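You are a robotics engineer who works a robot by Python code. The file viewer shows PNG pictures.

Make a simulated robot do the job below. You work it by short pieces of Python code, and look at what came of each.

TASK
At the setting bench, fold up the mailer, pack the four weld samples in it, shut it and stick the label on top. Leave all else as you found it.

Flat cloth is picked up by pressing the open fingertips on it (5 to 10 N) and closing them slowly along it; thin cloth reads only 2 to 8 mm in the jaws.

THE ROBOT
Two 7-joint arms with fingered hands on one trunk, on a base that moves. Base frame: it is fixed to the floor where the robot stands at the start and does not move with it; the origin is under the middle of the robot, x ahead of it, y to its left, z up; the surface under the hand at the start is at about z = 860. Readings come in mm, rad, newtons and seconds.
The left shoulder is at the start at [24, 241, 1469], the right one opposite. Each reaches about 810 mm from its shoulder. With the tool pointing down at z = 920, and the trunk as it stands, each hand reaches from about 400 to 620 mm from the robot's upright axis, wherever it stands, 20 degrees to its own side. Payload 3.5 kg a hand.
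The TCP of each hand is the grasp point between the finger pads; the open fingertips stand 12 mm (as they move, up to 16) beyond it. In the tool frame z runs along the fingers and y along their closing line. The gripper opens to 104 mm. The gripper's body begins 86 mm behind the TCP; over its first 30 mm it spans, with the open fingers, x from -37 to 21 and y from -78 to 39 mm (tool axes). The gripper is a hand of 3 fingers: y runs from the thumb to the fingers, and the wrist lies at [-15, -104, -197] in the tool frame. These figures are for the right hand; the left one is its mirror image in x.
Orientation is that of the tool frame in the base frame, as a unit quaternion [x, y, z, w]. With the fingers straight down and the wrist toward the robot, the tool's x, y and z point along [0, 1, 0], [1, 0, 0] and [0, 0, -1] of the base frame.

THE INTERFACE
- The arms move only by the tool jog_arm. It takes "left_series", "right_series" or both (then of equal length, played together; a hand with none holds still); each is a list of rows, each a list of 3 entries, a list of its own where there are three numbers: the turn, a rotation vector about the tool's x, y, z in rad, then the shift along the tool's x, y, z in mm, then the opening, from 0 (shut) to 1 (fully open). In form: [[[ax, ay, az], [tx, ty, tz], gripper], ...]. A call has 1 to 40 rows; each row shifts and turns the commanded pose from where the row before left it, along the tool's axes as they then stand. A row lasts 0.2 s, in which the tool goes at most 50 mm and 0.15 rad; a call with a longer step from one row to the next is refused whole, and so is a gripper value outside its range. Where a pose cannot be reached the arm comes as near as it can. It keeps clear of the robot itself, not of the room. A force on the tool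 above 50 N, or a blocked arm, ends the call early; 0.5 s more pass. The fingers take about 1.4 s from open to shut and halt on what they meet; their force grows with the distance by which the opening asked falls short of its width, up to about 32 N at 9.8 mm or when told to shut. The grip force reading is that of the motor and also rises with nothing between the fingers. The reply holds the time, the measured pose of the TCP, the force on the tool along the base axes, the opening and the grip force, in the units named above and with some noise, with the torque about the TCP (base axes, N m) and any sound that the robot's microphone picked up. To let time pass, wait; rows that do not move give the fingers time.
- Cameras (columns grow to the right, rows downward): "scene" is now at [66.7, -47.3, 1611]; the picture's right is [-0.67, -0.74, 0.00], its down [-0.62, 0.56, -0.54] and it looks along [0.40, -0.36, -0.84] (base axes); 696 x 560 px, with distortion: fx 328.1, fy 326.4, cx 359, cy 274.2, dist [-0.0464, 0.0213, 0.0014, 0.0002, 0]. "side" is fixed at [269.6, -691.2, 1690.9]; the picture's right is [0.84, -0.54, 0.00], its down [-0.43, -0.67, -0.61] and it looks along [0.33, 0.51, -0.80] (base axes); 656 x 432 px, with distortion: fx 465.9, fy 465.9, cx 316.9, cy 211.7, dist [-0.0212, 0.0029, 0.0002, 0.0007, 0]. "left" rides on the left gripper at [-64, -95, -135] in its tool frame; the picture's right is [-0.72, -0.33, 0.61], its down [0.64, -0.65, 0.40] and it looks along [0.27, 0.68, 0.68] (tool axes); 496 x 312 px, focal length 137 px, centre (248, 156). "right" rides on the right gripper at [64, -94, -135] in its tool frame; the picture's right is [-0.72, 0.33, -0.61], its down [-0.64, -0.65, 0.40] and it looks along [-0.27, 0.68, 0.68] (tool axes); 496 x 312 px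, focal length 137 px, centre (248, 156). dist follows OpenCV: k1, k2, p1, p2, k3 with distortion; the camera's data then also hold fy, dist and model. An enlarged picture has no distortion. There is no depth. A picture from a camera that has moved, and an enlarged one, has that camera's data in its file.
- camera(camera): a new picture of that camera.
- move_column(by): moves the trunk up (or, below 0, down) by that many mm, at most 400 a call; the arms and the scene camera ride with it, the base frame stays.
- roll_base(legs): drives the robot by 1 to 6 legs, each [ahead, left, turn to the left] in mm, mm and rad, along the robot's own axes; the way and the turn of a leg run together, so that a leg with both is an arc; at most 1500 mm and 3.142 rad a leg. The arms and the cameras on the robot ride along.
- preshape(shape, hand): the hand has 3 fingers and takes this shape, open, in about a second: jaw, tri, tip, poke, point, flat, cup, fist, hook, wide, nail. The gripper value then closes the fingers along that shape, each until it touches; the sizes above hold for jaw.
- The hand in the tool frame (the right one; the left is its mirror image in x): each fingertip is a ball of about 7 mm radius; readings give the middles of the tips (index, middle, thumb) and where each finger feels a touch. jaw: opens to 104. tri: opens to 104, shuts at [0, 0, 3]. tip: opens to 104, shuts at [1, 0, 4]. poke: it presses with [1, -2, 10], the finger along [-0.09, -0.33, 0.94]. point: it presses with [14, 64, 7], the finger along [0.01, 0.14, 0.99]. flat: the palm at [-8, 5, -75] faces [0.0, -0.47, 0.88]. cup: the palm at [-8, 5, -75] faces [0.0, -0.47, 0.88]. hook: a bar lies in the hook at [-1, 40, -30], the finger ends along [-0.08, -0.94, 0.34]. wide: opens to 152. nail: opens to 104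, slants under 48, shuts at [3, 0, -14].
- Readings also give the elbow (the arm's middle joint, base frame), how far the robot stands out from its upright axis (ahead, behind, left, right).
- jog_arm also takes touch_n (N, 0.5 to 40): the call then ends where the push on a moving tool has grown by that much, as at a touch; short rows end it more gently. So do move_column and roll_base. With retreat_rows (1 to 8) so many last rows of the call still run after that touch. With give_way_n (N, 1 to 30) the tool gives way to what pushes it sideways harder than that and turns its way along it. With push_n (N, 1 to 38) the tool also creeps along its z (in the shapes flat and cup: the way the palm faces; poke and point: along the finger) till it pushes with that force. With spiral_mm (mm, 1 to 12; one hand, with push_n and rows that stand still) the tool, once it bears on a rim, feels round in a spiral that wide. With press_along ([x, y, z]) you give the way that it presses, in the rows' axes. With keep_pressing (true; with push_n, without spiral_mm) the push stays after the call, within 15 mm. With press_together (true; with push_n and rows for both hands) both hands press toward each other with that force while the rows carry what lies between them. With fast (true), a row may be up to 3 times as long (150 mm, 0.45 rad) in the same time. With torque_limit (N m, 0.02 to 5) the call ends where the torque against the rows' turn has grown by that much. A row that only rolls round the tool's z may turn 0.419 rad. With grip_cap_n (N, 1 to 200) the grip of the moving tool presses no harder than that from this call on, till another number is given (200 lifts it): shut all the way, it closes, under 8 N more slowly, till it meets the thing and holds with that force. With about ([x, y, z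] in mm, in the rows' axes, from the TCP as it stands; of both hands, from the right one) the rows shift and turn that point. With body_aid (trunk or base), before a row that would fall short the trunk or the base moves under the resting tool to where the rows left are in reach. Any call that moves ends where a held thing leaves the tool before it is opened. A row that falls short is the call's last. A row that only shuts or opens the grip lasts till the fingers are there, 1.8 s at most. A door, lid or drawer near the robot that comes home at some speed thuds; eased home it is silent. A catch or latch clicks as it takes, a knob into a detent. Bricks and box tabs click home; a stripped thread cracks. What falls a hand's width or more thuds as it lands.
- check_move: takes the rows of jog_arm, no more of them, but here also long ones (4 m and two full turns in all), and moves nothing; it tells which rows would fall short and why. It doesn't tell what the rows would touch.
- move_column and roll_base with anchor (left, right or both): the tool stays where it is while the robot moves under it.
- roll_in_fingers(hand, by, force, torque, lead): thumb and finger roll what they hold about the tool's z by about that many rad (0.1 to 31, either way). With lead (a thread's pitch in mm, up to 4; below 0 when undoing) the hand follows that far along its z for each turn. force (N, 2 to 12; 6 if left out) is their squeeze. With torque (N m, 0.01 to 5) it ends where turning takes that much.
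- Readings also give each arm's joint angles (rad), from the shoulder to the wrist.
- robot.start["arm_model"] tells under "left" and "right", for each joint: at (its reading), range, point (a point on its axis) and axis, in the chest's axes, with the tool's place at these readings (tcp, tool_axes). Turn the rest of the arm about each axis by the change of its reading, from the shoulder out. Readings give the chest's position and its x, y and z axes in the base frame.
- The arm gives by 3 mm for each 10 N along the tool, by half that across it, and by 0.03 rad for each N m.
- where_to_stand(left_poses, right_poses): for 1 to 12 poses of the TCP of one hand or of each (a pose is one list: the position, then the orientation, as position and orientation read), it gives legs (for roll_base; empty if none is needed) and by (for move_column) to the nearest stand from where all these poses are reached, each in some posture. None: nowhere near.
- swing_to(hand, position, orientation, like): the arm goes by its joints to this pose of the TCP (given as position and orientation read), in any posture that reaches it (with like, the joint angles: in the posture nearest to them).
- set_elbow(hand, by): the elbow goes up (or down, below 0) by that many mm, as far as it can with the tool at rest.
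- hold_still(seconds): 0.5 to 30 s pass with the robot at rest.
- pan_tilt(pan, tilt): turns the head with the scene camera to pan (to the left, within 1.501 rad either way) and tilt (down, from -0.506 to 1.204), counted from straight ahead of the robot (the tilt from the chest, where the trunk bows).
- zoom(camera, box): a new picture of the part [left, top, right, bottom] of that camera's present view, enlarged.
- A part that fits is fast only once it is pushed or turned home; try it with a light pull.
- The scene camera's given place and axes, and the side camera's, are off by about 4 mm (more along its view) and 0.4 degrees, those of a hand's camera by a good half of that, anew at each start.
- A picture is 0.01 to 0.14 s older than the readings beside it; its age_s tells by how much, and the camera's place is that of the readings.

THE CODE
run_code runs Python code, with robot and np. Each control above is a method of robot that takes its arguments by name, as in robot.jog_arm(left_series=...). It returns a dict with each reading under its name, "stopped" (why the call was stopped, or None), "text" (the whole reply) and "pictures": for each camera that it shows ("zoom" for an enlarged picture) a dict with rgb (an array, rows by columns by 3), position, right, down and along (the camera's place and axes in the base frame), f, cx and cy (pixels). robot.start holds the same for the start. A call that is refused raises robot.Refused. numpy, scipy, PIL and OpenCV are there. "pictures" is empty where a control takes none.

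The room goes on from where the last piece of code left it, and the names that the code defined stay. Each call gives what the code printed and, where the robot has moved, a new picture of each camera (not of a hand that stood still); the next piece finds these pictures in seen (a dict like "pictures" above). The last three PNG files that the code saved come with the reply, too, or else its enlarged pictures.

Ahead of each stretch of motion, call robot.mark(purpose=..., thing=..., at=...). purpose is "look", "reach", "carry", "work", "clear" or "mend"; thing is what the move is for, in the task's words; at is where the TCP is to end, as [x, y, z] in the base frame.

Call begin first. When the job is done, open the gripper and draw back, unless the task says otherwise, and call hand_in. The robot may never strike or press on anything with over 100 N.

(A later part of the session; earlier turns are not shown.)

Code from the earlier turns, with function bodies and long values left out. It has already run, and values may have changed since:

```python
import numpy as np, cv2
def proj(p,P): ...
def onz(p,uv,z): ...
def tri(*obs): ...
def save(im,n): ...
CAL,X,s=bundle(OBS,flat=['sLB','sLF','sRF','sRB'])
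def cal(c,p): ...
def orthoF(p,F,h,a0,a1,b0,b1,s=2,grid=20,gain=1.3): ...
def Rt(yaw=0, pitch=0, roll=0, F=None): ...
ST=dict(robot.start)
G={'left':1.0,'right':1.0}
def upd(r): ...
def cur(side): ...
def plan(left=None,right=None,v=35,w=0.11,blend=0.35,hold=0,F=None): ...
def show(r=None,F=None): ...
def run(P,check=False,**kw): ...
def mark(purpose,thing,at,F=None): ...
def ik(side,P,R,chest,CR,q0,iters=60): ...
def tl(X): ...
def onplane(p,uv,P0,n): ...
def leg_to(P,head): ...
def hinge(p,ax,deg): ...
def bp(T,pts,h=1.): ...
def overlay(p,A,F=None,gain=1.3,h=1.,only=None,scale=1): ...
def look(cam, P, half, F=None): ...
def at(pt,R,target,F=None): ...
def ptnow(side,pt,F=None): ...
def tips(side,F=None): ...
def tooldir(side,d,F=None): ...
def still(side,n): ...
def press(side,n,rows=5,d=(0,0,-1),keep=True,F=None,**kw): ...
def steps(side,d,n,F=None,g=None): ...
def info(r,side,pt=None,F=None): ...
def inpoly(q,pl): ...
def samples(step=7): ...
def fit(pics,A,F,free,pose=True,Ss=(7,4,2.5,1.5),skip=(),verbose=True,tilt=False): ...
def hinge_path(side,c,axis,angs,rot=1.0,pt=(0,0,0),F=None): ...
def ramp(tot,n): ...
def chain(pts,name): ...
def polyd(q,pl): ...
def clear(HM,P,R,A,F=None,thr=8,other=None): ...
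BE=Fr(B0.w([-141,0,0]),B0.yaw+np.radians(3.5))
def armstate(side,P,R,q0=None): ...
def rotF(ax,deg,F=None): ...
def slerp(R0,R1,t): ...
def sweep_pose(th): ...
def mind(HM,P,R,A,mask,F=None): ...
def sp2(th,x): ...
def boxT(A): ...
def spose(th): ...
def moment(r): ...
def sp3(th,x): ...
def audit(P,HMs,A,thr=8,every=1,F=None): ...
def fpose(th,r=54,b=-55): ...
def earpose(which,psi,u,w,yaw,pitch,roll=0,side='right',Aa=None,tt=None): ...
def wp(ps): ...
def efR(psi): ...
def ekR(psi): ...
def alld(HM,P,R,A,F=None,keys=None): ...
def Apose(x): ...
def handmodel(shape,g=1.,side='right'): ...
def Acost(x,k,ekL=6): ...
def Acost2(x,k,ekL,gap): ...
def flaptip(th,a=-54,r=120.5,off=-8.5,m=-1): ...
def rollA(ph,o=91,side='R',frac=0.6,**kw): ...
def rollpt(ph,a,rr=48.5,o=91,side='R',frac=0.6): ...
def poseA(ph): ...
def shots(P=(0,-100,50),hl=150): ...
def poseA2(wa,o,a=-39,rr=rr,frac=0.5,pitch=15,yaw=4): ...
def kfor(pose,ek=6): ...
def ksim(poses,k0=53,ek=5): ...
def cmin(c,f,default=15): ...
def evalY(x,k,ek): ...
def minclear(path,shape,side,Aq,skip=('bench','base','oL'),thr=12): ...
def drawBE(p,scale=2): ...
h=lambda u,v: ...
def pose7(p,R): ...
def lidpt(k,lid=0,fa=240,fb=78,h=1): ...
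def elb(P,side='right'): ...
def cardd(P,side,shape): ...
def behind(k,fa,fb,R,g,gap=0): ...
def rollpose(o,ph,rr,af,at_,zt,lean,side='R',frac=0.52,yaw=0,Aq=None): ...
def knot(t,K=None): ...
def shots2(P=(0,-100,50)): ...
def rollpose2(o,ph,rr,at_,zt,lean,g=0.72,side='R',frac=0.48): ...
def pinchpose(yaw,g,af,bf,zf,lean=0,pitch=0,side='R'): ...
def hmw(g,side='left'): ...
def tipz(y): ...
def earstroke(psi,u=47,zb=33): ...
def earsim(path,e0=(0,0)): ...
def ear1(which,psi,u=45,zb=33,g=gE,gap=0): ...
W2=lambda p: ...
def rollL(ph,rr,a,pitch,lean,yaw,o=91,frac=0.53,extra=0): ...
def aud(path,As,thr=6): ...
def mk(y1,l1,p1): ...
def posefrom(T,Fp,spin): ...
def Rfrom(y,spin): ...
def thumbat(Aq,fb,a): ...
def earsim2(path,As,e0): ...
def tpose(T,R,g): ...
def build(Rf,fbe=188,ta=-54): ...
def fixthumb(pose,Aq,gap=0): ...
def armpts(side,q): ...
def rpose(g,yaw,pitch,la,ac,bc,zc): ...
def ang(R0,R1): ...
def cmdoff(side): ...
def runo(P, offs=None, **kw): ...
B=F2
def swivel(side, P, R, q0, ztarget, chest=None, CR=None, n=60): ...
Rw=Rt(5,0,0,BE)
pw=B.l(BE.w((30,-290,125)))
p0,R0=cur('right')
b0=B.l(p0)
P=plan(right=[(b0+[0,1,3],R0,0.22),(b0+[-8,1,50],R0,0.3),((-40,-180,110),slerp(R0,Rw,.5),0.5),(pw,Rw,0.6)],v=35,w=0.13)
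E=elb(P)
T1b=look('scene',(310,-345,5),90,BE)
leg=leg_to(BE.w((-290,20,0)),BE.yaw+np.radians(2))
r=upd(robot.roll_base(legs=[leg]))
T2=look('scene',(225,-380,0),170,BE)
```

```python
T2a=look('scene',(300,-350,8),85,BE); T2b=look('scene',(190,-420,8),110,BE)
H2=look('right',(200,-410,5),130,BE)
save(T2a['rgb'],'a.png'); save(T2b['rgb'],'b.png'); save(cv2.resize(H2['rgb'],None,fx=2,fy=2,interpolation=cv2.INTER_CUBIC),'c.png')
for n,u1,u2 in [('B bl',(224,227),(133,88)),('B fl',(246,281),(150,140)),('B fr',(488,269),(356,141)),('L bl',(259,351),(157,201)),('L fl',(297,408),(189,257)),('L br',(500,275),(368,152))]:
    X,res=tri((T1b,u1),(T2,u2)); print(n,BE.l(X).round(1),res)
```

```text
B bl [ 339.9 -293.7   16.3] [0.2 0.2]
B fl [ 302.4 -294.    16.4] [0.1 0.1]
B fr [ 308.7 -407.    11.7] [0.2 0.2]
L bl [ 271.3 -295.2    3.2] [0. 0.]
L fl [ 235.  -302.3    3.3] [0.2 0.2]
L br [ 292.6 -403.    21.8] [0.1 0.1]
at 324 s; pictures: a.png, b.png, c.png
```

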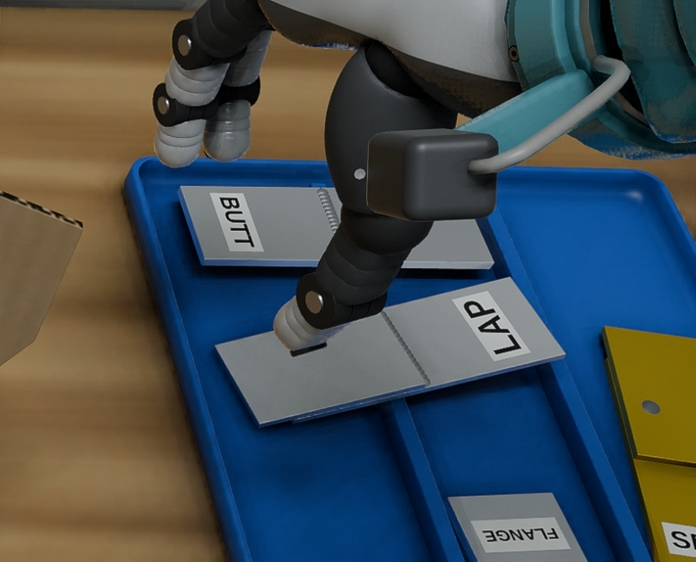

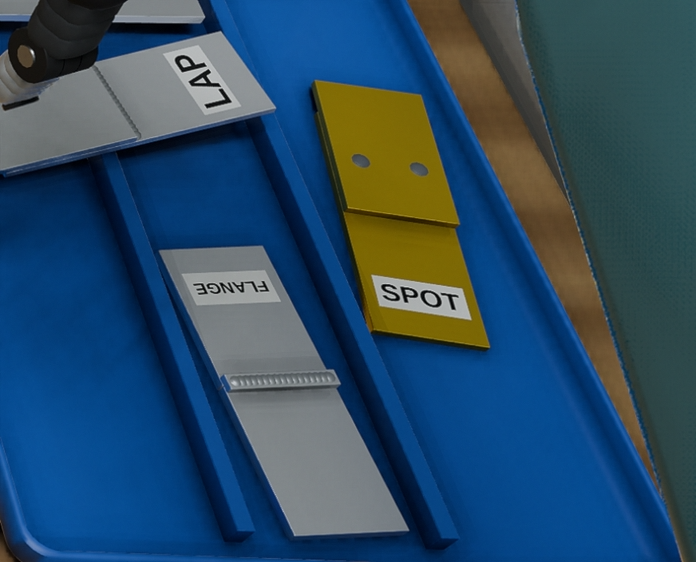

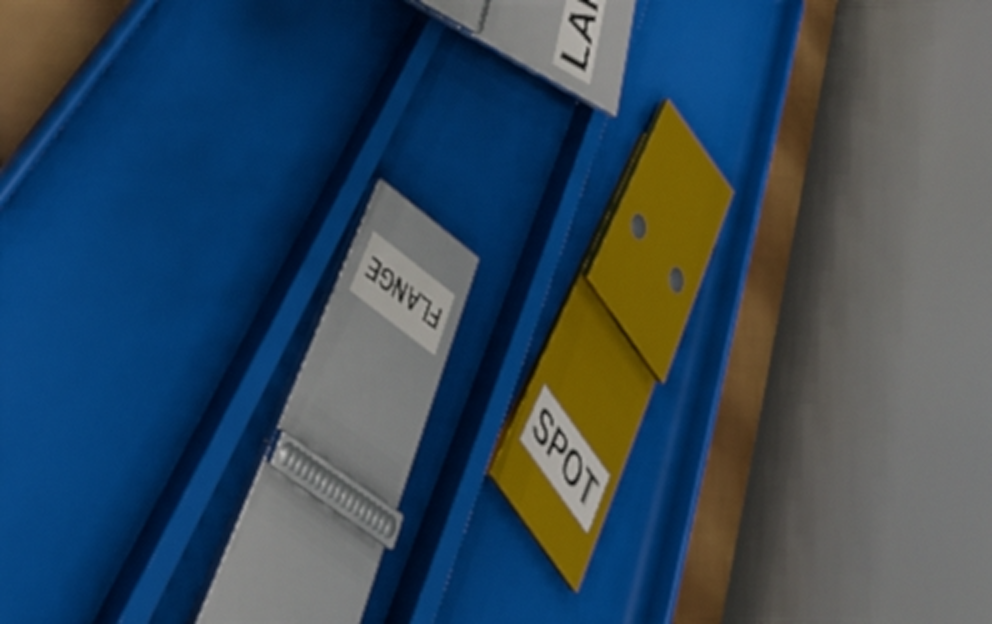

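```python
def h(u): return ((u[0]+.5)/2-.5,(u[1]+.5)/2-.5)
PT={}
for n,u1,u2 in [('F bl',(160,250),(381,180)),('F br',(261,246),(479,258)),('F top lb',(226,374),(281,431)),('F top lf',(230,391),(273,462)),('F top rb',(335,370),(403,514)),('F top rf',(340,385),(392,548)),
  ('S bl',(314,81),(668,99)),('S br',(421,94),(735,190)),('S step r',(459,224),(664,381)),('S step l',(345,208),(587,274)),('S fr',(490,347),(578,591)),('S fl',(372,330),(489,471)),('S spot1',(361,161),(639,226)),('S spot2',(419,169),(677,279)),('L fr',(276,110),(616,114)),('L weld f',(141,135),(478,33))]:
    X,res=tri((T2b,u1),(H2,h(u2))); PT[n]=BE.l(X); print(n,BE.l(X).round(1),res)
for n,u,z in [('F fl',(293,536),4),('F fr',(409,531),4),('rib1 end top l',(233,533),10),('rib1 end top r',(252,531),10),('rib2 end top l',(438,541),10),('rib2 end top r',(458,540),10)]:
    print(n,BE.l(onz(T2b,u,860+z)).round(1))
save(orthoF(T2,BE,5,60,380,-540,-260,s=2.5),'a.png')
Tz=look('scene',(150,-390,8),45,BE); save(Tz['rgb'],'b.png')
Tz2=look('scene',(255,-335,8),55,BE); save(Tz2['rgb'],'c.png')
```

```text
F bl [ 204.5 -361.7    3.8] [0.4 0.4]
F br [ 207.5 -398.7    4.1] [0.9 0.9]
F top lb [ 151.3 -364.     8.8] [0.1 0.1]
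F top lf [ 146.8 -366.7    5.3] [0.8 0.8]
F top rb [ 155.1 -403.4    7. ] [0.4 0.4]
F top rf [ 149.1 -402.9    7.6] [0.7 0.7]
S bl [ 281.5 -442.     7.8] [1.1 1.1]
S br [ 275.  -478.     9.7] [1.2 1.2]
S step r [ 216.9 -469.7    8. ] [1.1 1.1]
S step l [ 223.5 -432.9    6.6] [1.1 1.1]
S fr [ 167.2 -461.6    5.4] [0.9 0.9]
S fl [ 173.3 -424.4    4.5] [0.8 0.8]
S spot1 [ 244.3 -445.7    7.5] [1. 1.]
S spot2 [ 240.5 -464.5    8.6] [1. 1.]
L fr [ 256.8 -412.5   20.8] [1. 1.]
L weld f [ 245.6 -361.1   17.4] [0.2 0.2]
F fl [  94.4 -369.     4. ]
F fr [  97.4 -407.     4. ]
rib1 end top l [  92. -346.   10.]
rib1 end top r [  92.9 -352.3   10. ]
rib2 end top l [  91.3 -410.2   10. ]
rib2 end top r [  91.9 -416.7   10. ]
at 324 s; pictures: a.png, b.png, c.png
```

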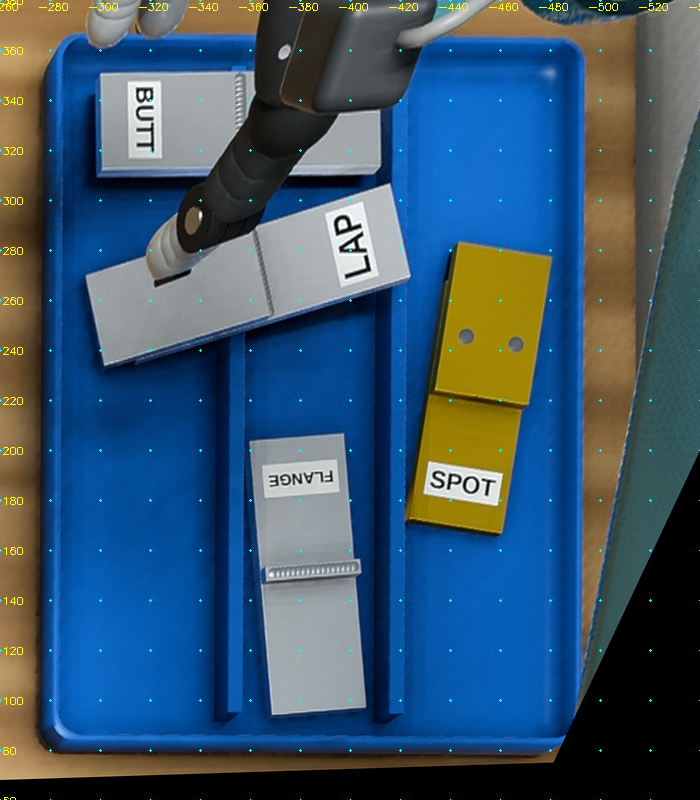

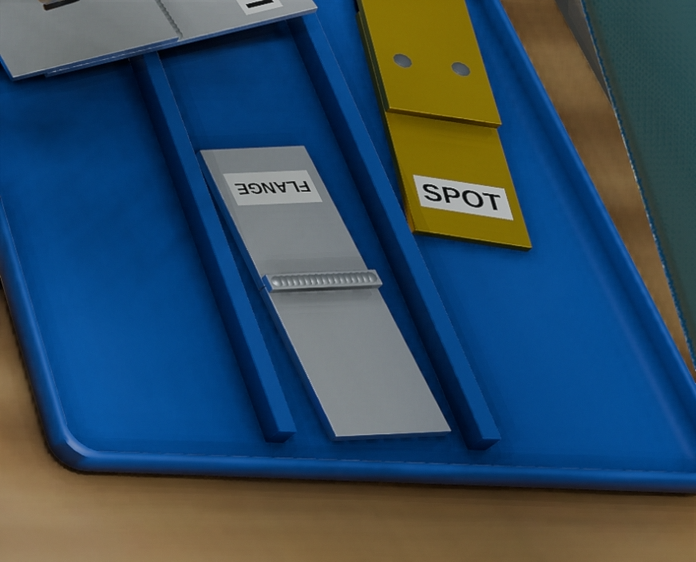

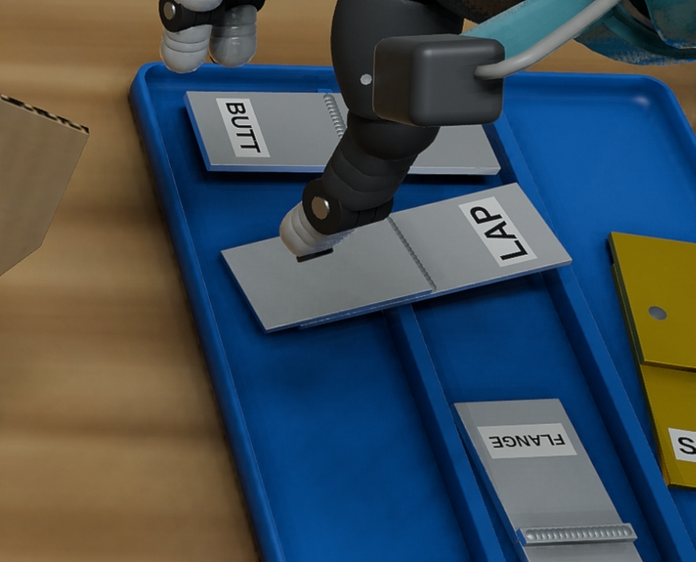

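```python
RLp=Rt(11.3,0,0,BE); pre=np.array([258,-325,58])
P=plan(right=[((250,-312,95),RLp,0.52),(pre,RLp,0.48)],v=30,F=BE); print(elb(P)[-1].round(0))
mark('reach','LAP weld sample',pre,BE)
r=run(P); show(r,BE); print(tips('right',BE))
H3=look('right',(270,-335,8),75,BE); save(cv2.resize(H3['rgb'],None,fx=2,fy=2,interpolation=cv2.INTER_CUBIC),'a.png')
H3b=look('right',(160,-385,8),75,BE); save(cv2.resize(H3b['rgb'],None,fx=2,fy=2,interpolation=cv2.INTER_CUBIC),'b.png')
T3=look('scene',(280,-345,8),80,BE); save(T3['rgb'],'c.png')
```

```text
[-115. -370.  198.]
left [ 63.7 291.5 135.3] F [ 0.1 -0.2 -0.2] w 31.5 gf 0.0 elb [-235.  447.  190.] q [ 0.05  0.66 -0.09  2.48  0.49 -1.63  0.47]
right [ 258.2 -324.1   58.3] F [-0.1 -0.9  0.4] w 50.7 gf 0.1 elb [-116. -372.  200.] q [ 0.44  0.55 -0.09  1.53  0.64 -1.22 -0.1 ]
[[ 288.2 -311.6   53.7]
 [ 291.9 -327.7   54.2]
 [ 225.9 -330.7   55. ]]
at 325 s; pictures: scene, right, side, a.png, b.png, c.png
```

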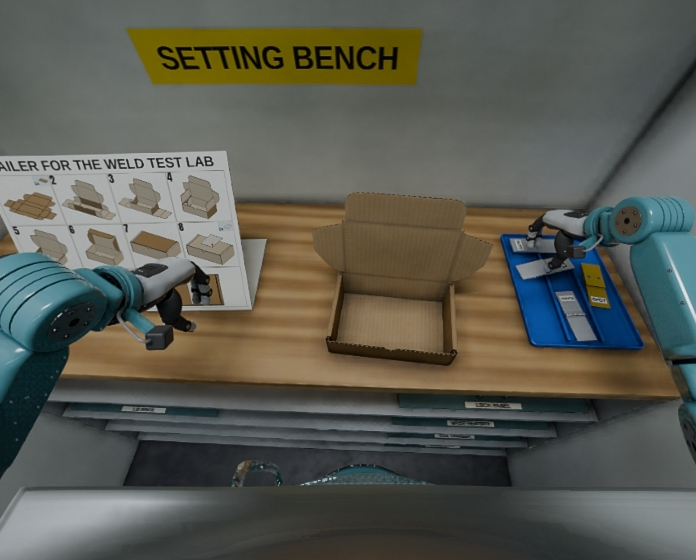

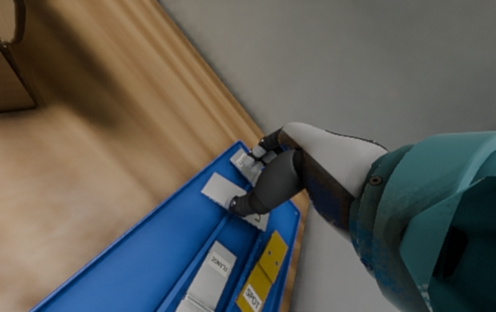

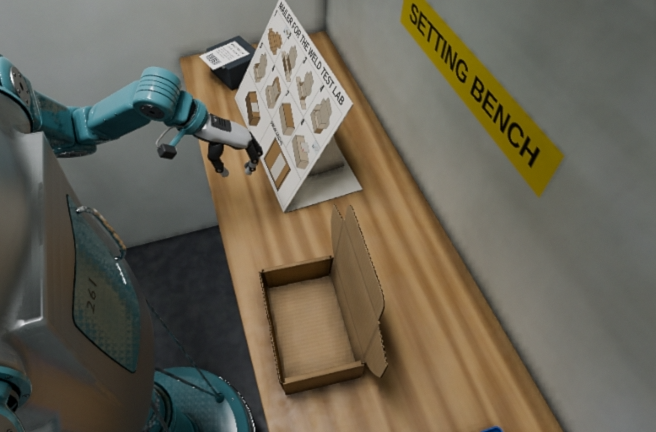

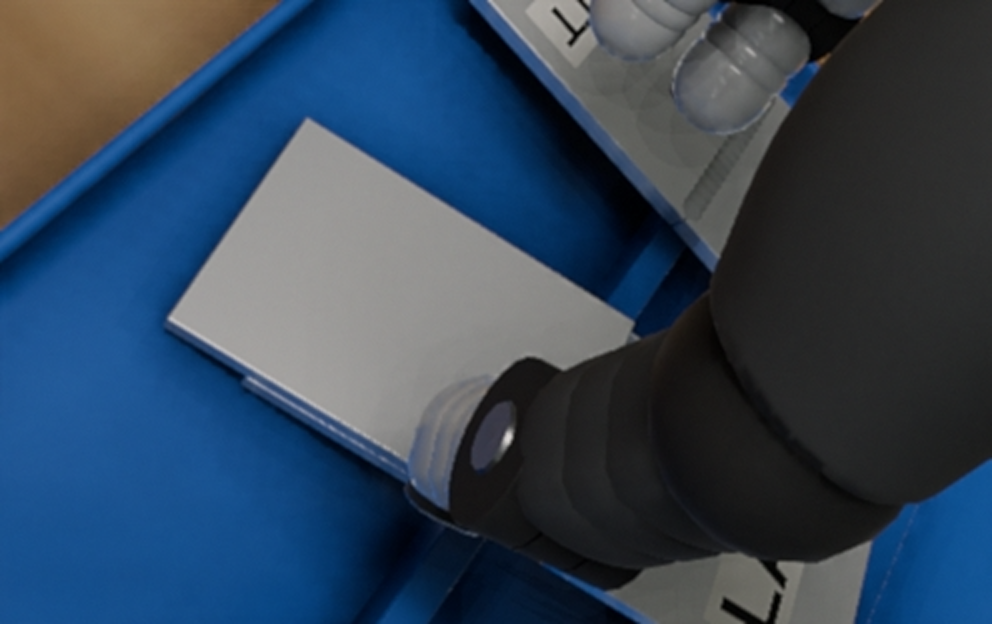

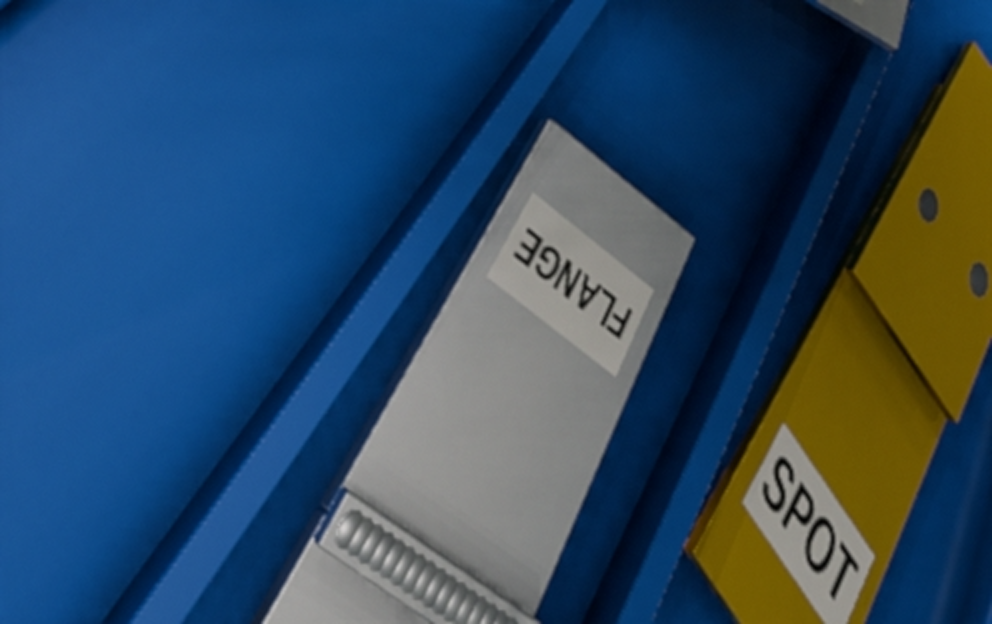

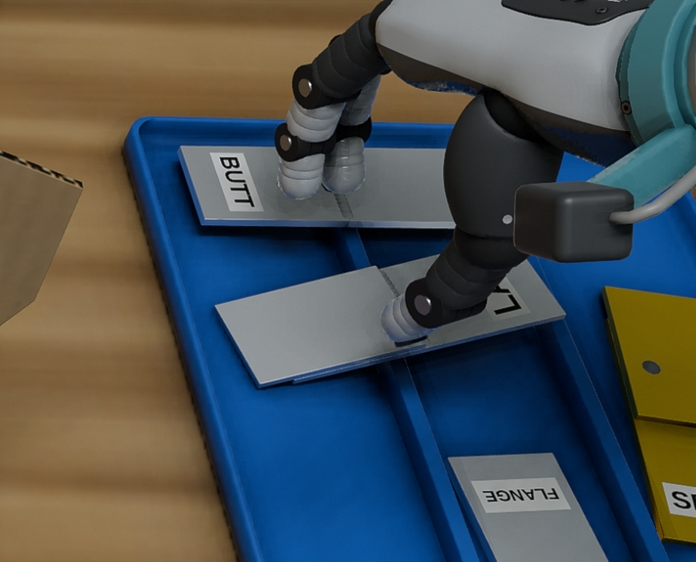

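```python
for n,obs in [('L bl',[(H3,h((308,118))),(T3,(215,305)),(T1b,(259,351))]),('L fl',[(H3,h((167,316))),(T3,(258,383)),(T1b,(297,408))]),('L weld back',[(H3,h((634,321))),(T3,(376,265)),(T1b,(391,306))]),
   ('L lower end front top',[(H3,h((243,375))),(T3,(293,380))]),('L fr',[(H3b,h((894,47))),(T3,(566,315))]),
   ('F bl',[(H3b,h((549,120))),(T3,(448,458))]),('F br',[(H3b,h((694,237))),(T3,(553,453))]),('F top lb',[(H3b,h((348,489))),(T2b,(226,374))]),('F top lf',[(H3b,h((320,543))),(T2b,(230,391))]),
   ('S bl',[(H3b,h((974,41))),(T3,(605,287))]),('S step l',[(H3b,h((851,268))),(T2b,(345,208))]),('S step r',[(H3b,h((958,420))),(T2b,(459,224))]),('S fl',[(H3b,h((693,551))),(T2b,(372,330))])]:
    X,res=tri(*obs); print(n,BE.l(X).round(1),res)
H3c=look('right',(325,-310,12),60,BE); save(cv2.resize(H3c['rgb'],None,fx=2,fy=2,interpolation=cv2.INTER_CUBIC),'a.png')
H3d=look('right',(110,-380,8),70,BE); save(cv2.resize(H3d['rgb'],None,fx=2,fy=2,interpolation=cv2.INTER_CUBIC),'b.png')
H3e=look('right',(235,-460,8),80,BE); save(cv2.resize(H3e['rgb'],None,fx=2,fy=2,interpolation=cv2.INTER_CUBIC),'c.png')
```

```text
L bl [ 269.1 -293.6    5.9] [0.8 0.3 0.5]
L fl [ 232.6 -300.1    6.4] [0.7 0.3 0.8]
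L weld back [ 280.6 -351.5   17.8] [0.8 0.3 0.6]
L lower end front top [ 234.2 -312.5    7.5] [0.4 0.4]
L fr [ 256.4 -411.2   20.6] [0.2 0.2]
F bl [ 202.6 -358.8    6. ] [0.3 0.3]
F br [ 206.4 -397.5    4.7] [0.3 0.3]
F top lb [ 150.6 -362.6   10.1] [0.6 0.6]
F top lf [ 145.1 -363.7    8.1] [0.1 0.1]
S bl [ 288.3 -449.5   -1.7] [0.6 0.6]
S step l [ 222.4 -431.2    7.4] [0.3 0.3]
S step r [ 216.2 -468.9    8.2] [0.5 0.5]
S fl [ 172.6 -423.4    5.1] [0.3 0.3]
at 325 s; pictures: a.png, b.png, c.png
```

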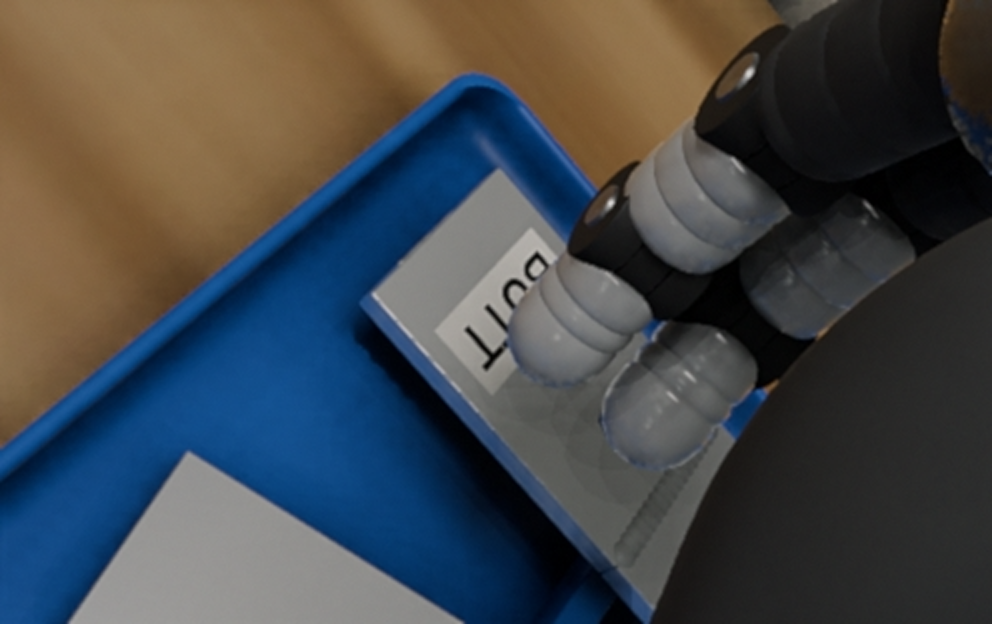

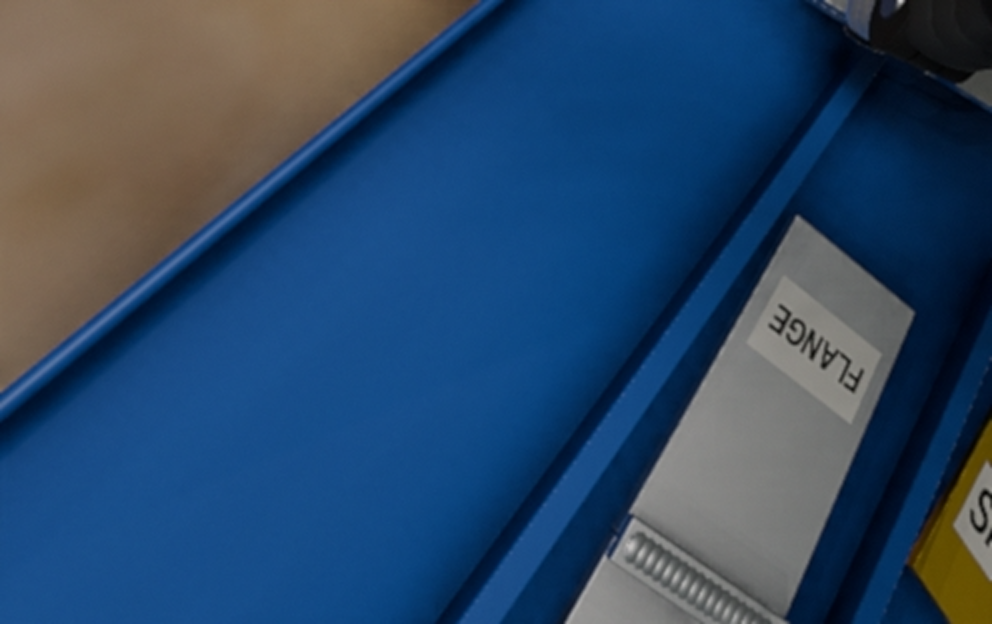

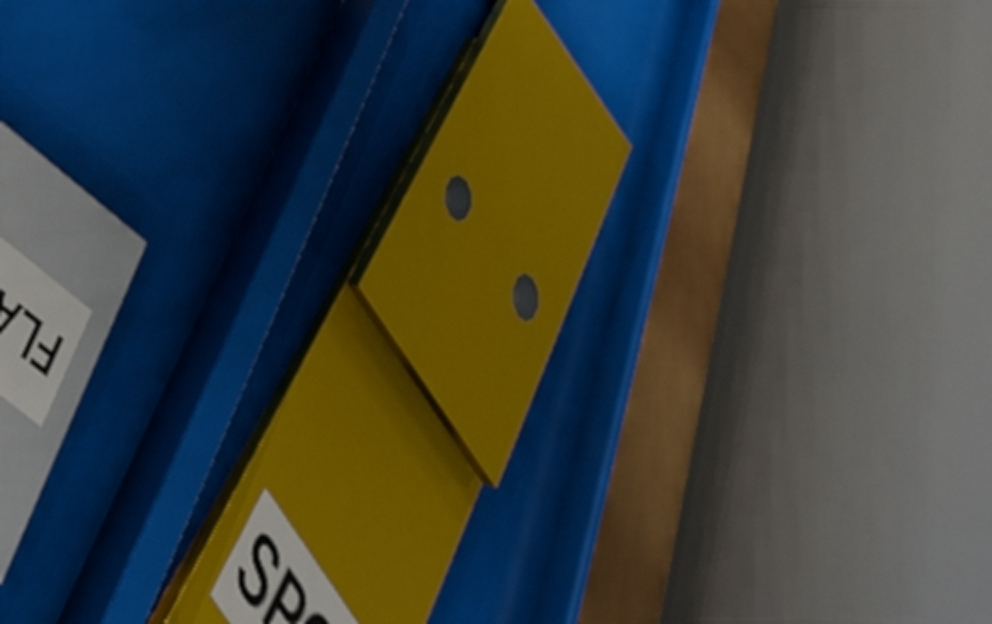

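```python
for n,obs in [('B bl',[(H3c,h((501,169))),(T3,(179,146)),(T1b,(224,227))]),('B fl',[(H3c,h((371,293))),(T3,(202,219)),(T1b,(246,281))]),('B fl bottom',[(H3c,h((361,303))),(T3,(201,226))]),('B weld front',[(H3c,h((616,568))),(T3,(353,222)),(T1b,(367,275))]),
    ('rim corner',[(H3c,h((474,78))),(T3,(139,121)),(T1b,(190,211))])]:
    X,res=tri(*obs); print(n,BE.l(X).round(1),res)
# wall foot and rim edge on the right
for u in [(776,5),(720,300),(662,618)]: print('bench edge/wall',BE.l(onz(H3e,h(u),860)).round(1))
for z in (8,12,16):
    print(z,'rim outer (hand)',[BE.l(onz(H3e,h(u),860+z)).round(1)[:2].tolist() for u in [(718,5),(583,618)]],'(scene)',[BE.l(onz(T2b,u,860+z)).round(1)[:2].tolist() for u in [(412,5),(640,445)]])
for z in (7,9,11,13):
    print(z,'rib2 top right edge (hand)',[BE.l(onz(H3e,h(u),860+z)).round(1)[:2].tolist() for u in [(407,2),(150,615)]],'(scene)',[BE.l(onz(T2b,u,860+z)).round(1)[:2].tolist() for u in [(290,150),(458,540)]])
    print(z,'rib1 top right edge (hand)',[BE.l(onz(H3d,h(u),860+z)).round(1)[:2].tolist() for u in [(880,66),(505,620)]],'(scene)',[BE.l(onz(T2b,u,860+z)).round(1)[:2].tolist() for u in [(117,155),(252,531)]])
```

```text
B bl [ 341.4 -294.    15.4] [0.9 0.5 0.4]
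B fl [ 303.7 -294.1   15.3] [0.5 0.5 0.4]
B fl bottom [ 302.9 -294.2   12.7] [0.8 0.8]
B weld front [ 302.1 -348.7   17.4] [0.9 0.9 0.8]
rim corner [ 351.7 -280.2   16.5] [0.7 0.7 0.3]
bench edge/wall [ 335.7 -520.7    0. ]
bench edge/wall [ 272.6 -520.3    0. ]
bench edge/wall [ 223.4 -520.5    0. ]
8 rim outer (hand) [[315.3, -493.7], [211.9, -493.6]] (scene) [[319.4, -492.2], [128.9, -491.9]]
12 rim outer (hand) [[311.7, -489.1], [210.6, -489.1]] (scene) [[315.9, -488.5], [126.7, -488.2]]
16 rim outer (hand) [[308.2, -484.6], [209.3, -484.5]] (scene) [[312.4, -484.9], [124.6, -484.5]]
7 rib2 top right edge (hand) [[261.9, -421.3], [175.9, -420.5]] (scene) [[248.1, -420.8], [93.3, -419.1]]
7 rib1 top right edge (hand) [[240.4, -354.5], [132.6, -354.1]] (scene) [[244.0, -356.5], [94.4, -354.4]]
9 rib2 top right edge (hand) [[260.7, -419.8], [175.6, -419.0]] (scene) [[246.6, -419.2], [92.3, -417.5]]
9 rib1 top right edge (hand) [[239.4, -353.7], [132.8, -353.3]] (scene) [[242.5, -355.1], [93.4, -353.0]]
11 rib2 top right edge (hand) [[259.5, -418.3], [175.3, -417.5]] (scene) [[245.1, -417.6], [91.4, -415.9]]
11 rib1 top right edge (hand) [[238.4, -352.9], [132.9, -352.5]] (scene) [[241.0, -353.8], [92.5, -351.7]]
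13 rib2 top right edge (hand) [[258.4, -416.8], [175.0, -416.0]] (scene) [[243.6, -416.0], [90.4, -414.3]]
13 rib1 top right edge (hand) [[237.5, -352.1], [133.1, -351.7]] (scene) [[239.5, -352.4], [91.5, -350.3]]
at 325 s; pictures: none, as the robot has not moved
```

```python
def hover(p,HM,side='right',scale=1,names=None):
    P_,R_=cur(side); pts=P_+HM[0]@R_.T; im=np.ascontiguousarray(p['rgb'].copy())
    if scale!=1: im=cv2.resize(im,None,fx=scale,fy=scale,interpolation=cv2.INTER_CUBIC)
    uv=(proj(p,pts)+.5)*scale-.5
    for u,x,r_,n in zip(uv,pts,HM[1],HM[2]):
        if names and not any(n.startswith(k) for k in names): continue
        rr=r_*p['f']*scale/((x-p['position'])@p['along'])
        cv2.circle(im,(int(u[0]),int(u[1])),int(rr),(255,255,0) if 'tip' in n else (0,255,255),1)
    return im
tp=BE.l(cur('right')[0])
Z1=look('scene',tp+[10,0,15],50,BE); save(hover(Z1,handmodel('jaw',.48),names=['thumb','index','middle']),'a.png'); save(Z1['rgb'],'b.png')
Z2=look('side',tp+[0,0,25],60,BE); save(Z2['rgb'],'c.png')
```

```text
at 325 s; pictures: a.png, b.png, c.png
```

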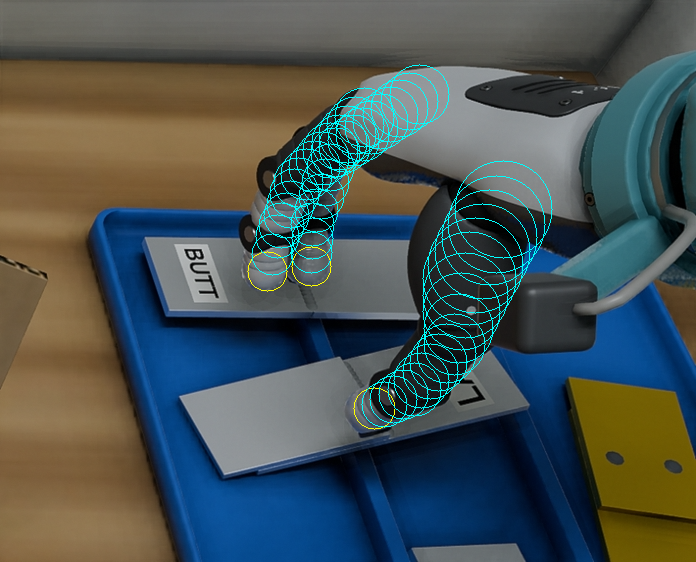

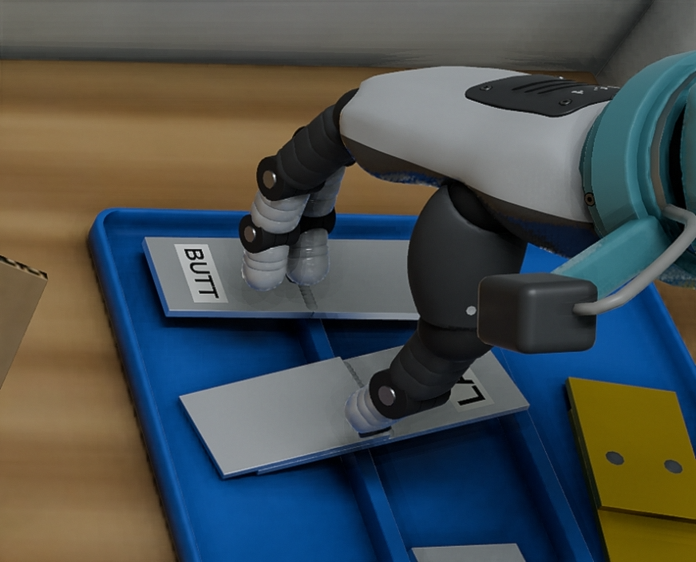

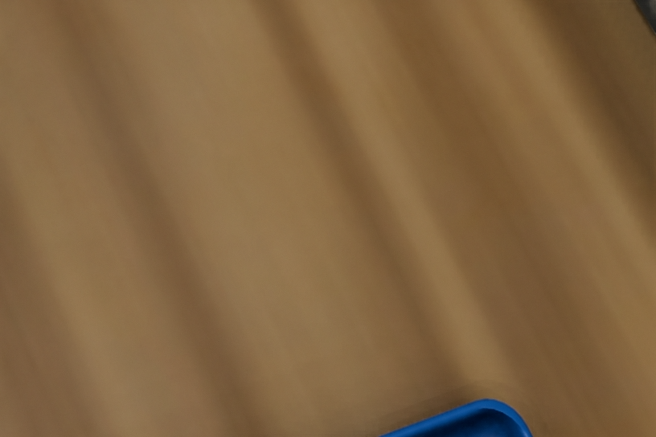

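```python
RLp=Rt(11.4,0,0,BE); gp=np.array([255.8,-326.8,14.0])
mark('reach','LAP weld sample',gp,BE)
P=plan(right=[(gp+[0,0,14],RLp,0.43)],v=20,F=BE); r=run(P)
P={'right':[(BE.w(gp+[0,0,z]),RLp,0.43) for z in (10,6,3,1,0)]}
r=run(P,touch_n=3); show(r,BE); info(r,'right',F=BE)
Z1=look('scene',gp+[10,-15,5],60,BE); save(Z1['rgb'],'a.png')
Z2=look('right',gp,50,BE); save(cv2.resize(Z2['rgb'],None,fx=2,fy=2,interpolation=cv2.INTER_CUBIC),'b.png')
```

```text
STOPPED: stopped in row 5 (right hand): the force on the tool changed by as much as was asked; the commanded pose now lies on the row's line, as far along as the tool got
   right_touch: [-, -, [3.3, -34.2, 11.7]]
left [ 63.6 291.4 135.3] F [-0.3  0.   0.2] w 31.5 gf 0.0 elb [-235.  447.  190.] q [ 0.05  0.66 -0.09  2.48  0.49 -1.63  0.47]
right [ 257.2 -327.    15. ] F [-0.1 -0.4  0.9] w 44.2 gf 0.0 elb [-122. -361.  189.] q [ 0.41  0.52 -0.11  1.44  0.63 -1.1  -0.15]
right tips [[284.1, -316.1, 10.5], [287.8, -331.3, 10.5], [228.5, -333.3, 12.4]] touch [None, None, [3.3, -34.2, 11.7]] meanF None
at 329 s; pictures: scene, right, side, a.png, b.png
```

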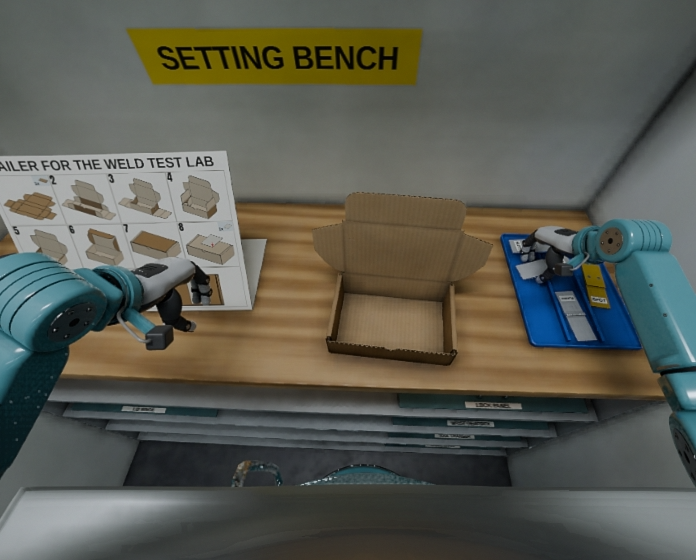

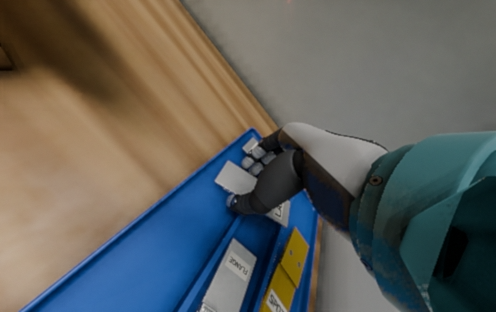

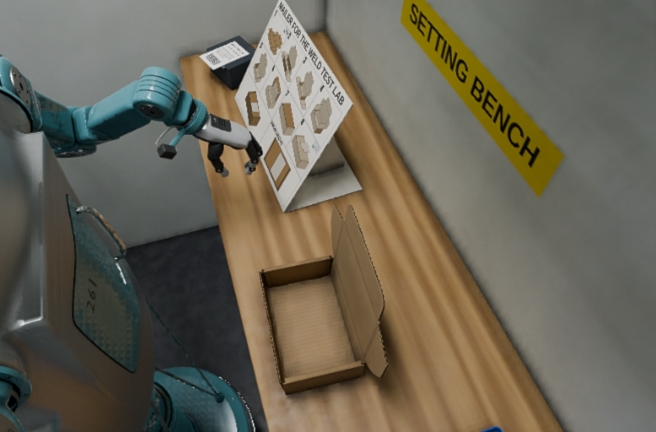

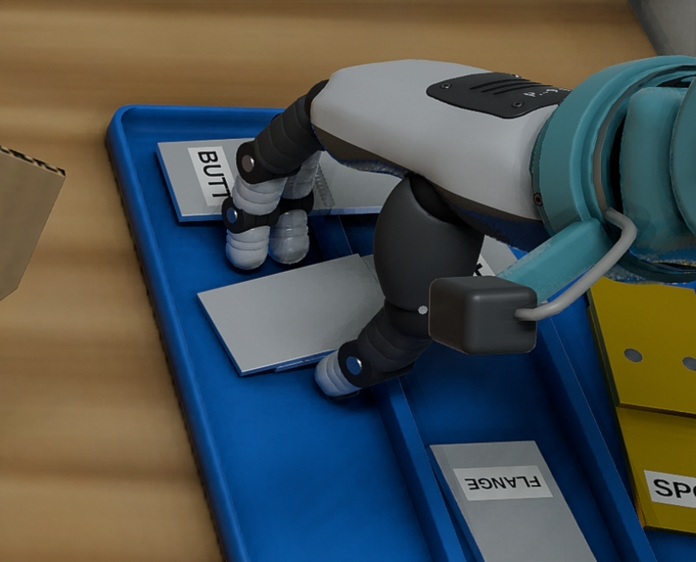

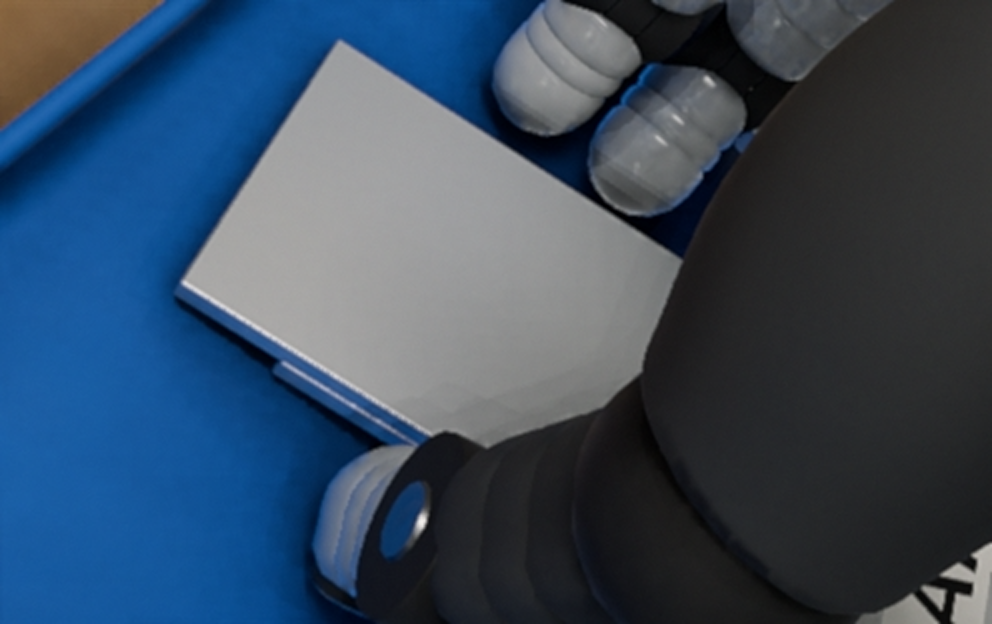

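```python
G['right']=0.0
r=upd(robot.jog_arm(right_series=[[[0,0,0],tooldir('right',(0,0,0.3),BE),0.0]]+still('right',2),grip_cap_n=15)); show(r,BE); info(r,'right',F=BE)
if 30<ST['right_gripper_width']<42:
    mark('carry','LAP weld sample',(0,-25,20))
    p0,R0=cur('right')
    r=run({'right':[(p0+[0,0,z],R0,0.0) for z in (4,12,24,36)]}); show(r,BE); info(r,'right',F=BE)
tp=BE.l(cur('right')[0])
Z1=look('scene',tp+[10,-15,0],75,BE); save(Z1['rgb'],'a.png')
Z2=look('right',tp+[5,-10,0],70,BE); save(cv2.resize(Z2['rgb'],None,fx=2,fy=2,interpolation=cv2.INTER_CUBIC),'b.png')
```

```text
left_mean force: [0.01, 0.04, 0.05]
   right_mean force: [-0.09, 0.23, 0.45]
   right_touch: [[6.4, 19.8, 3.9], [-11.1, 18.8, 3.6], [0.1, -19.5, 3.1]]
left [ 63.7 291.5 135.3] F [0.2 1.3 0.5] w 31.5 gf 0.0 elb [-235.  447.  190.] q [ 0.05  0.66 -0.09  2.48  0.49 -1.63  0.47]
right [ 257.3 -326.8   15.2] F [-1.6  0.9  0.1] w 32.5 gf 13.9 elb [-122. -365.  191.] q [ 0.41  0.52 -0.11  1.44  0.63 -1.1  -0.15]
right tips [[280.0, -316.2, 11.1], [283.0, -332.9, 11.0], [233.8, -332.0, 12.2]] touch [[6.4, 19.8, 3.9], [-11.1, 18.8, 3.6], [0.1, -19.5, 3.1]] meanF [-0.15  0.2   0.45] 
   right_touch: [[5.9, 19.5, 3.7], [-11.1, 18.8, 4.0], [-0.2, -18.9, 3.2]]
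left [ 63.7 291.5 135.3] F [ 0.3 -0.7 -0.4] w 31.5 gf 0.0 elb [-235.  447.  190.] q [ 0.05  0.66 -0.09  2.48  0.49 -1.63  0.47]
right [ 257.  -328.    51.3] F [-0.3 -0.6 -0.3] w 32.5 gf 15.4 elb [-117. -374.  200.] q [ 0.43  0.55 -0.09  1.53  0.64 -1.2  -0.11]
right tips [[279.7, -317.3, 47.2], [282.7, -334.0, 47.2], [233.5, -333.2, 48.3]] touch [[5.9, 19.5, 3.7], [-11.1, 18.8, 4.0], [-0.2, -18.9, 3.2]] meanF None
at 331 s; pictures: scene, right, side, a.png, b.png
```

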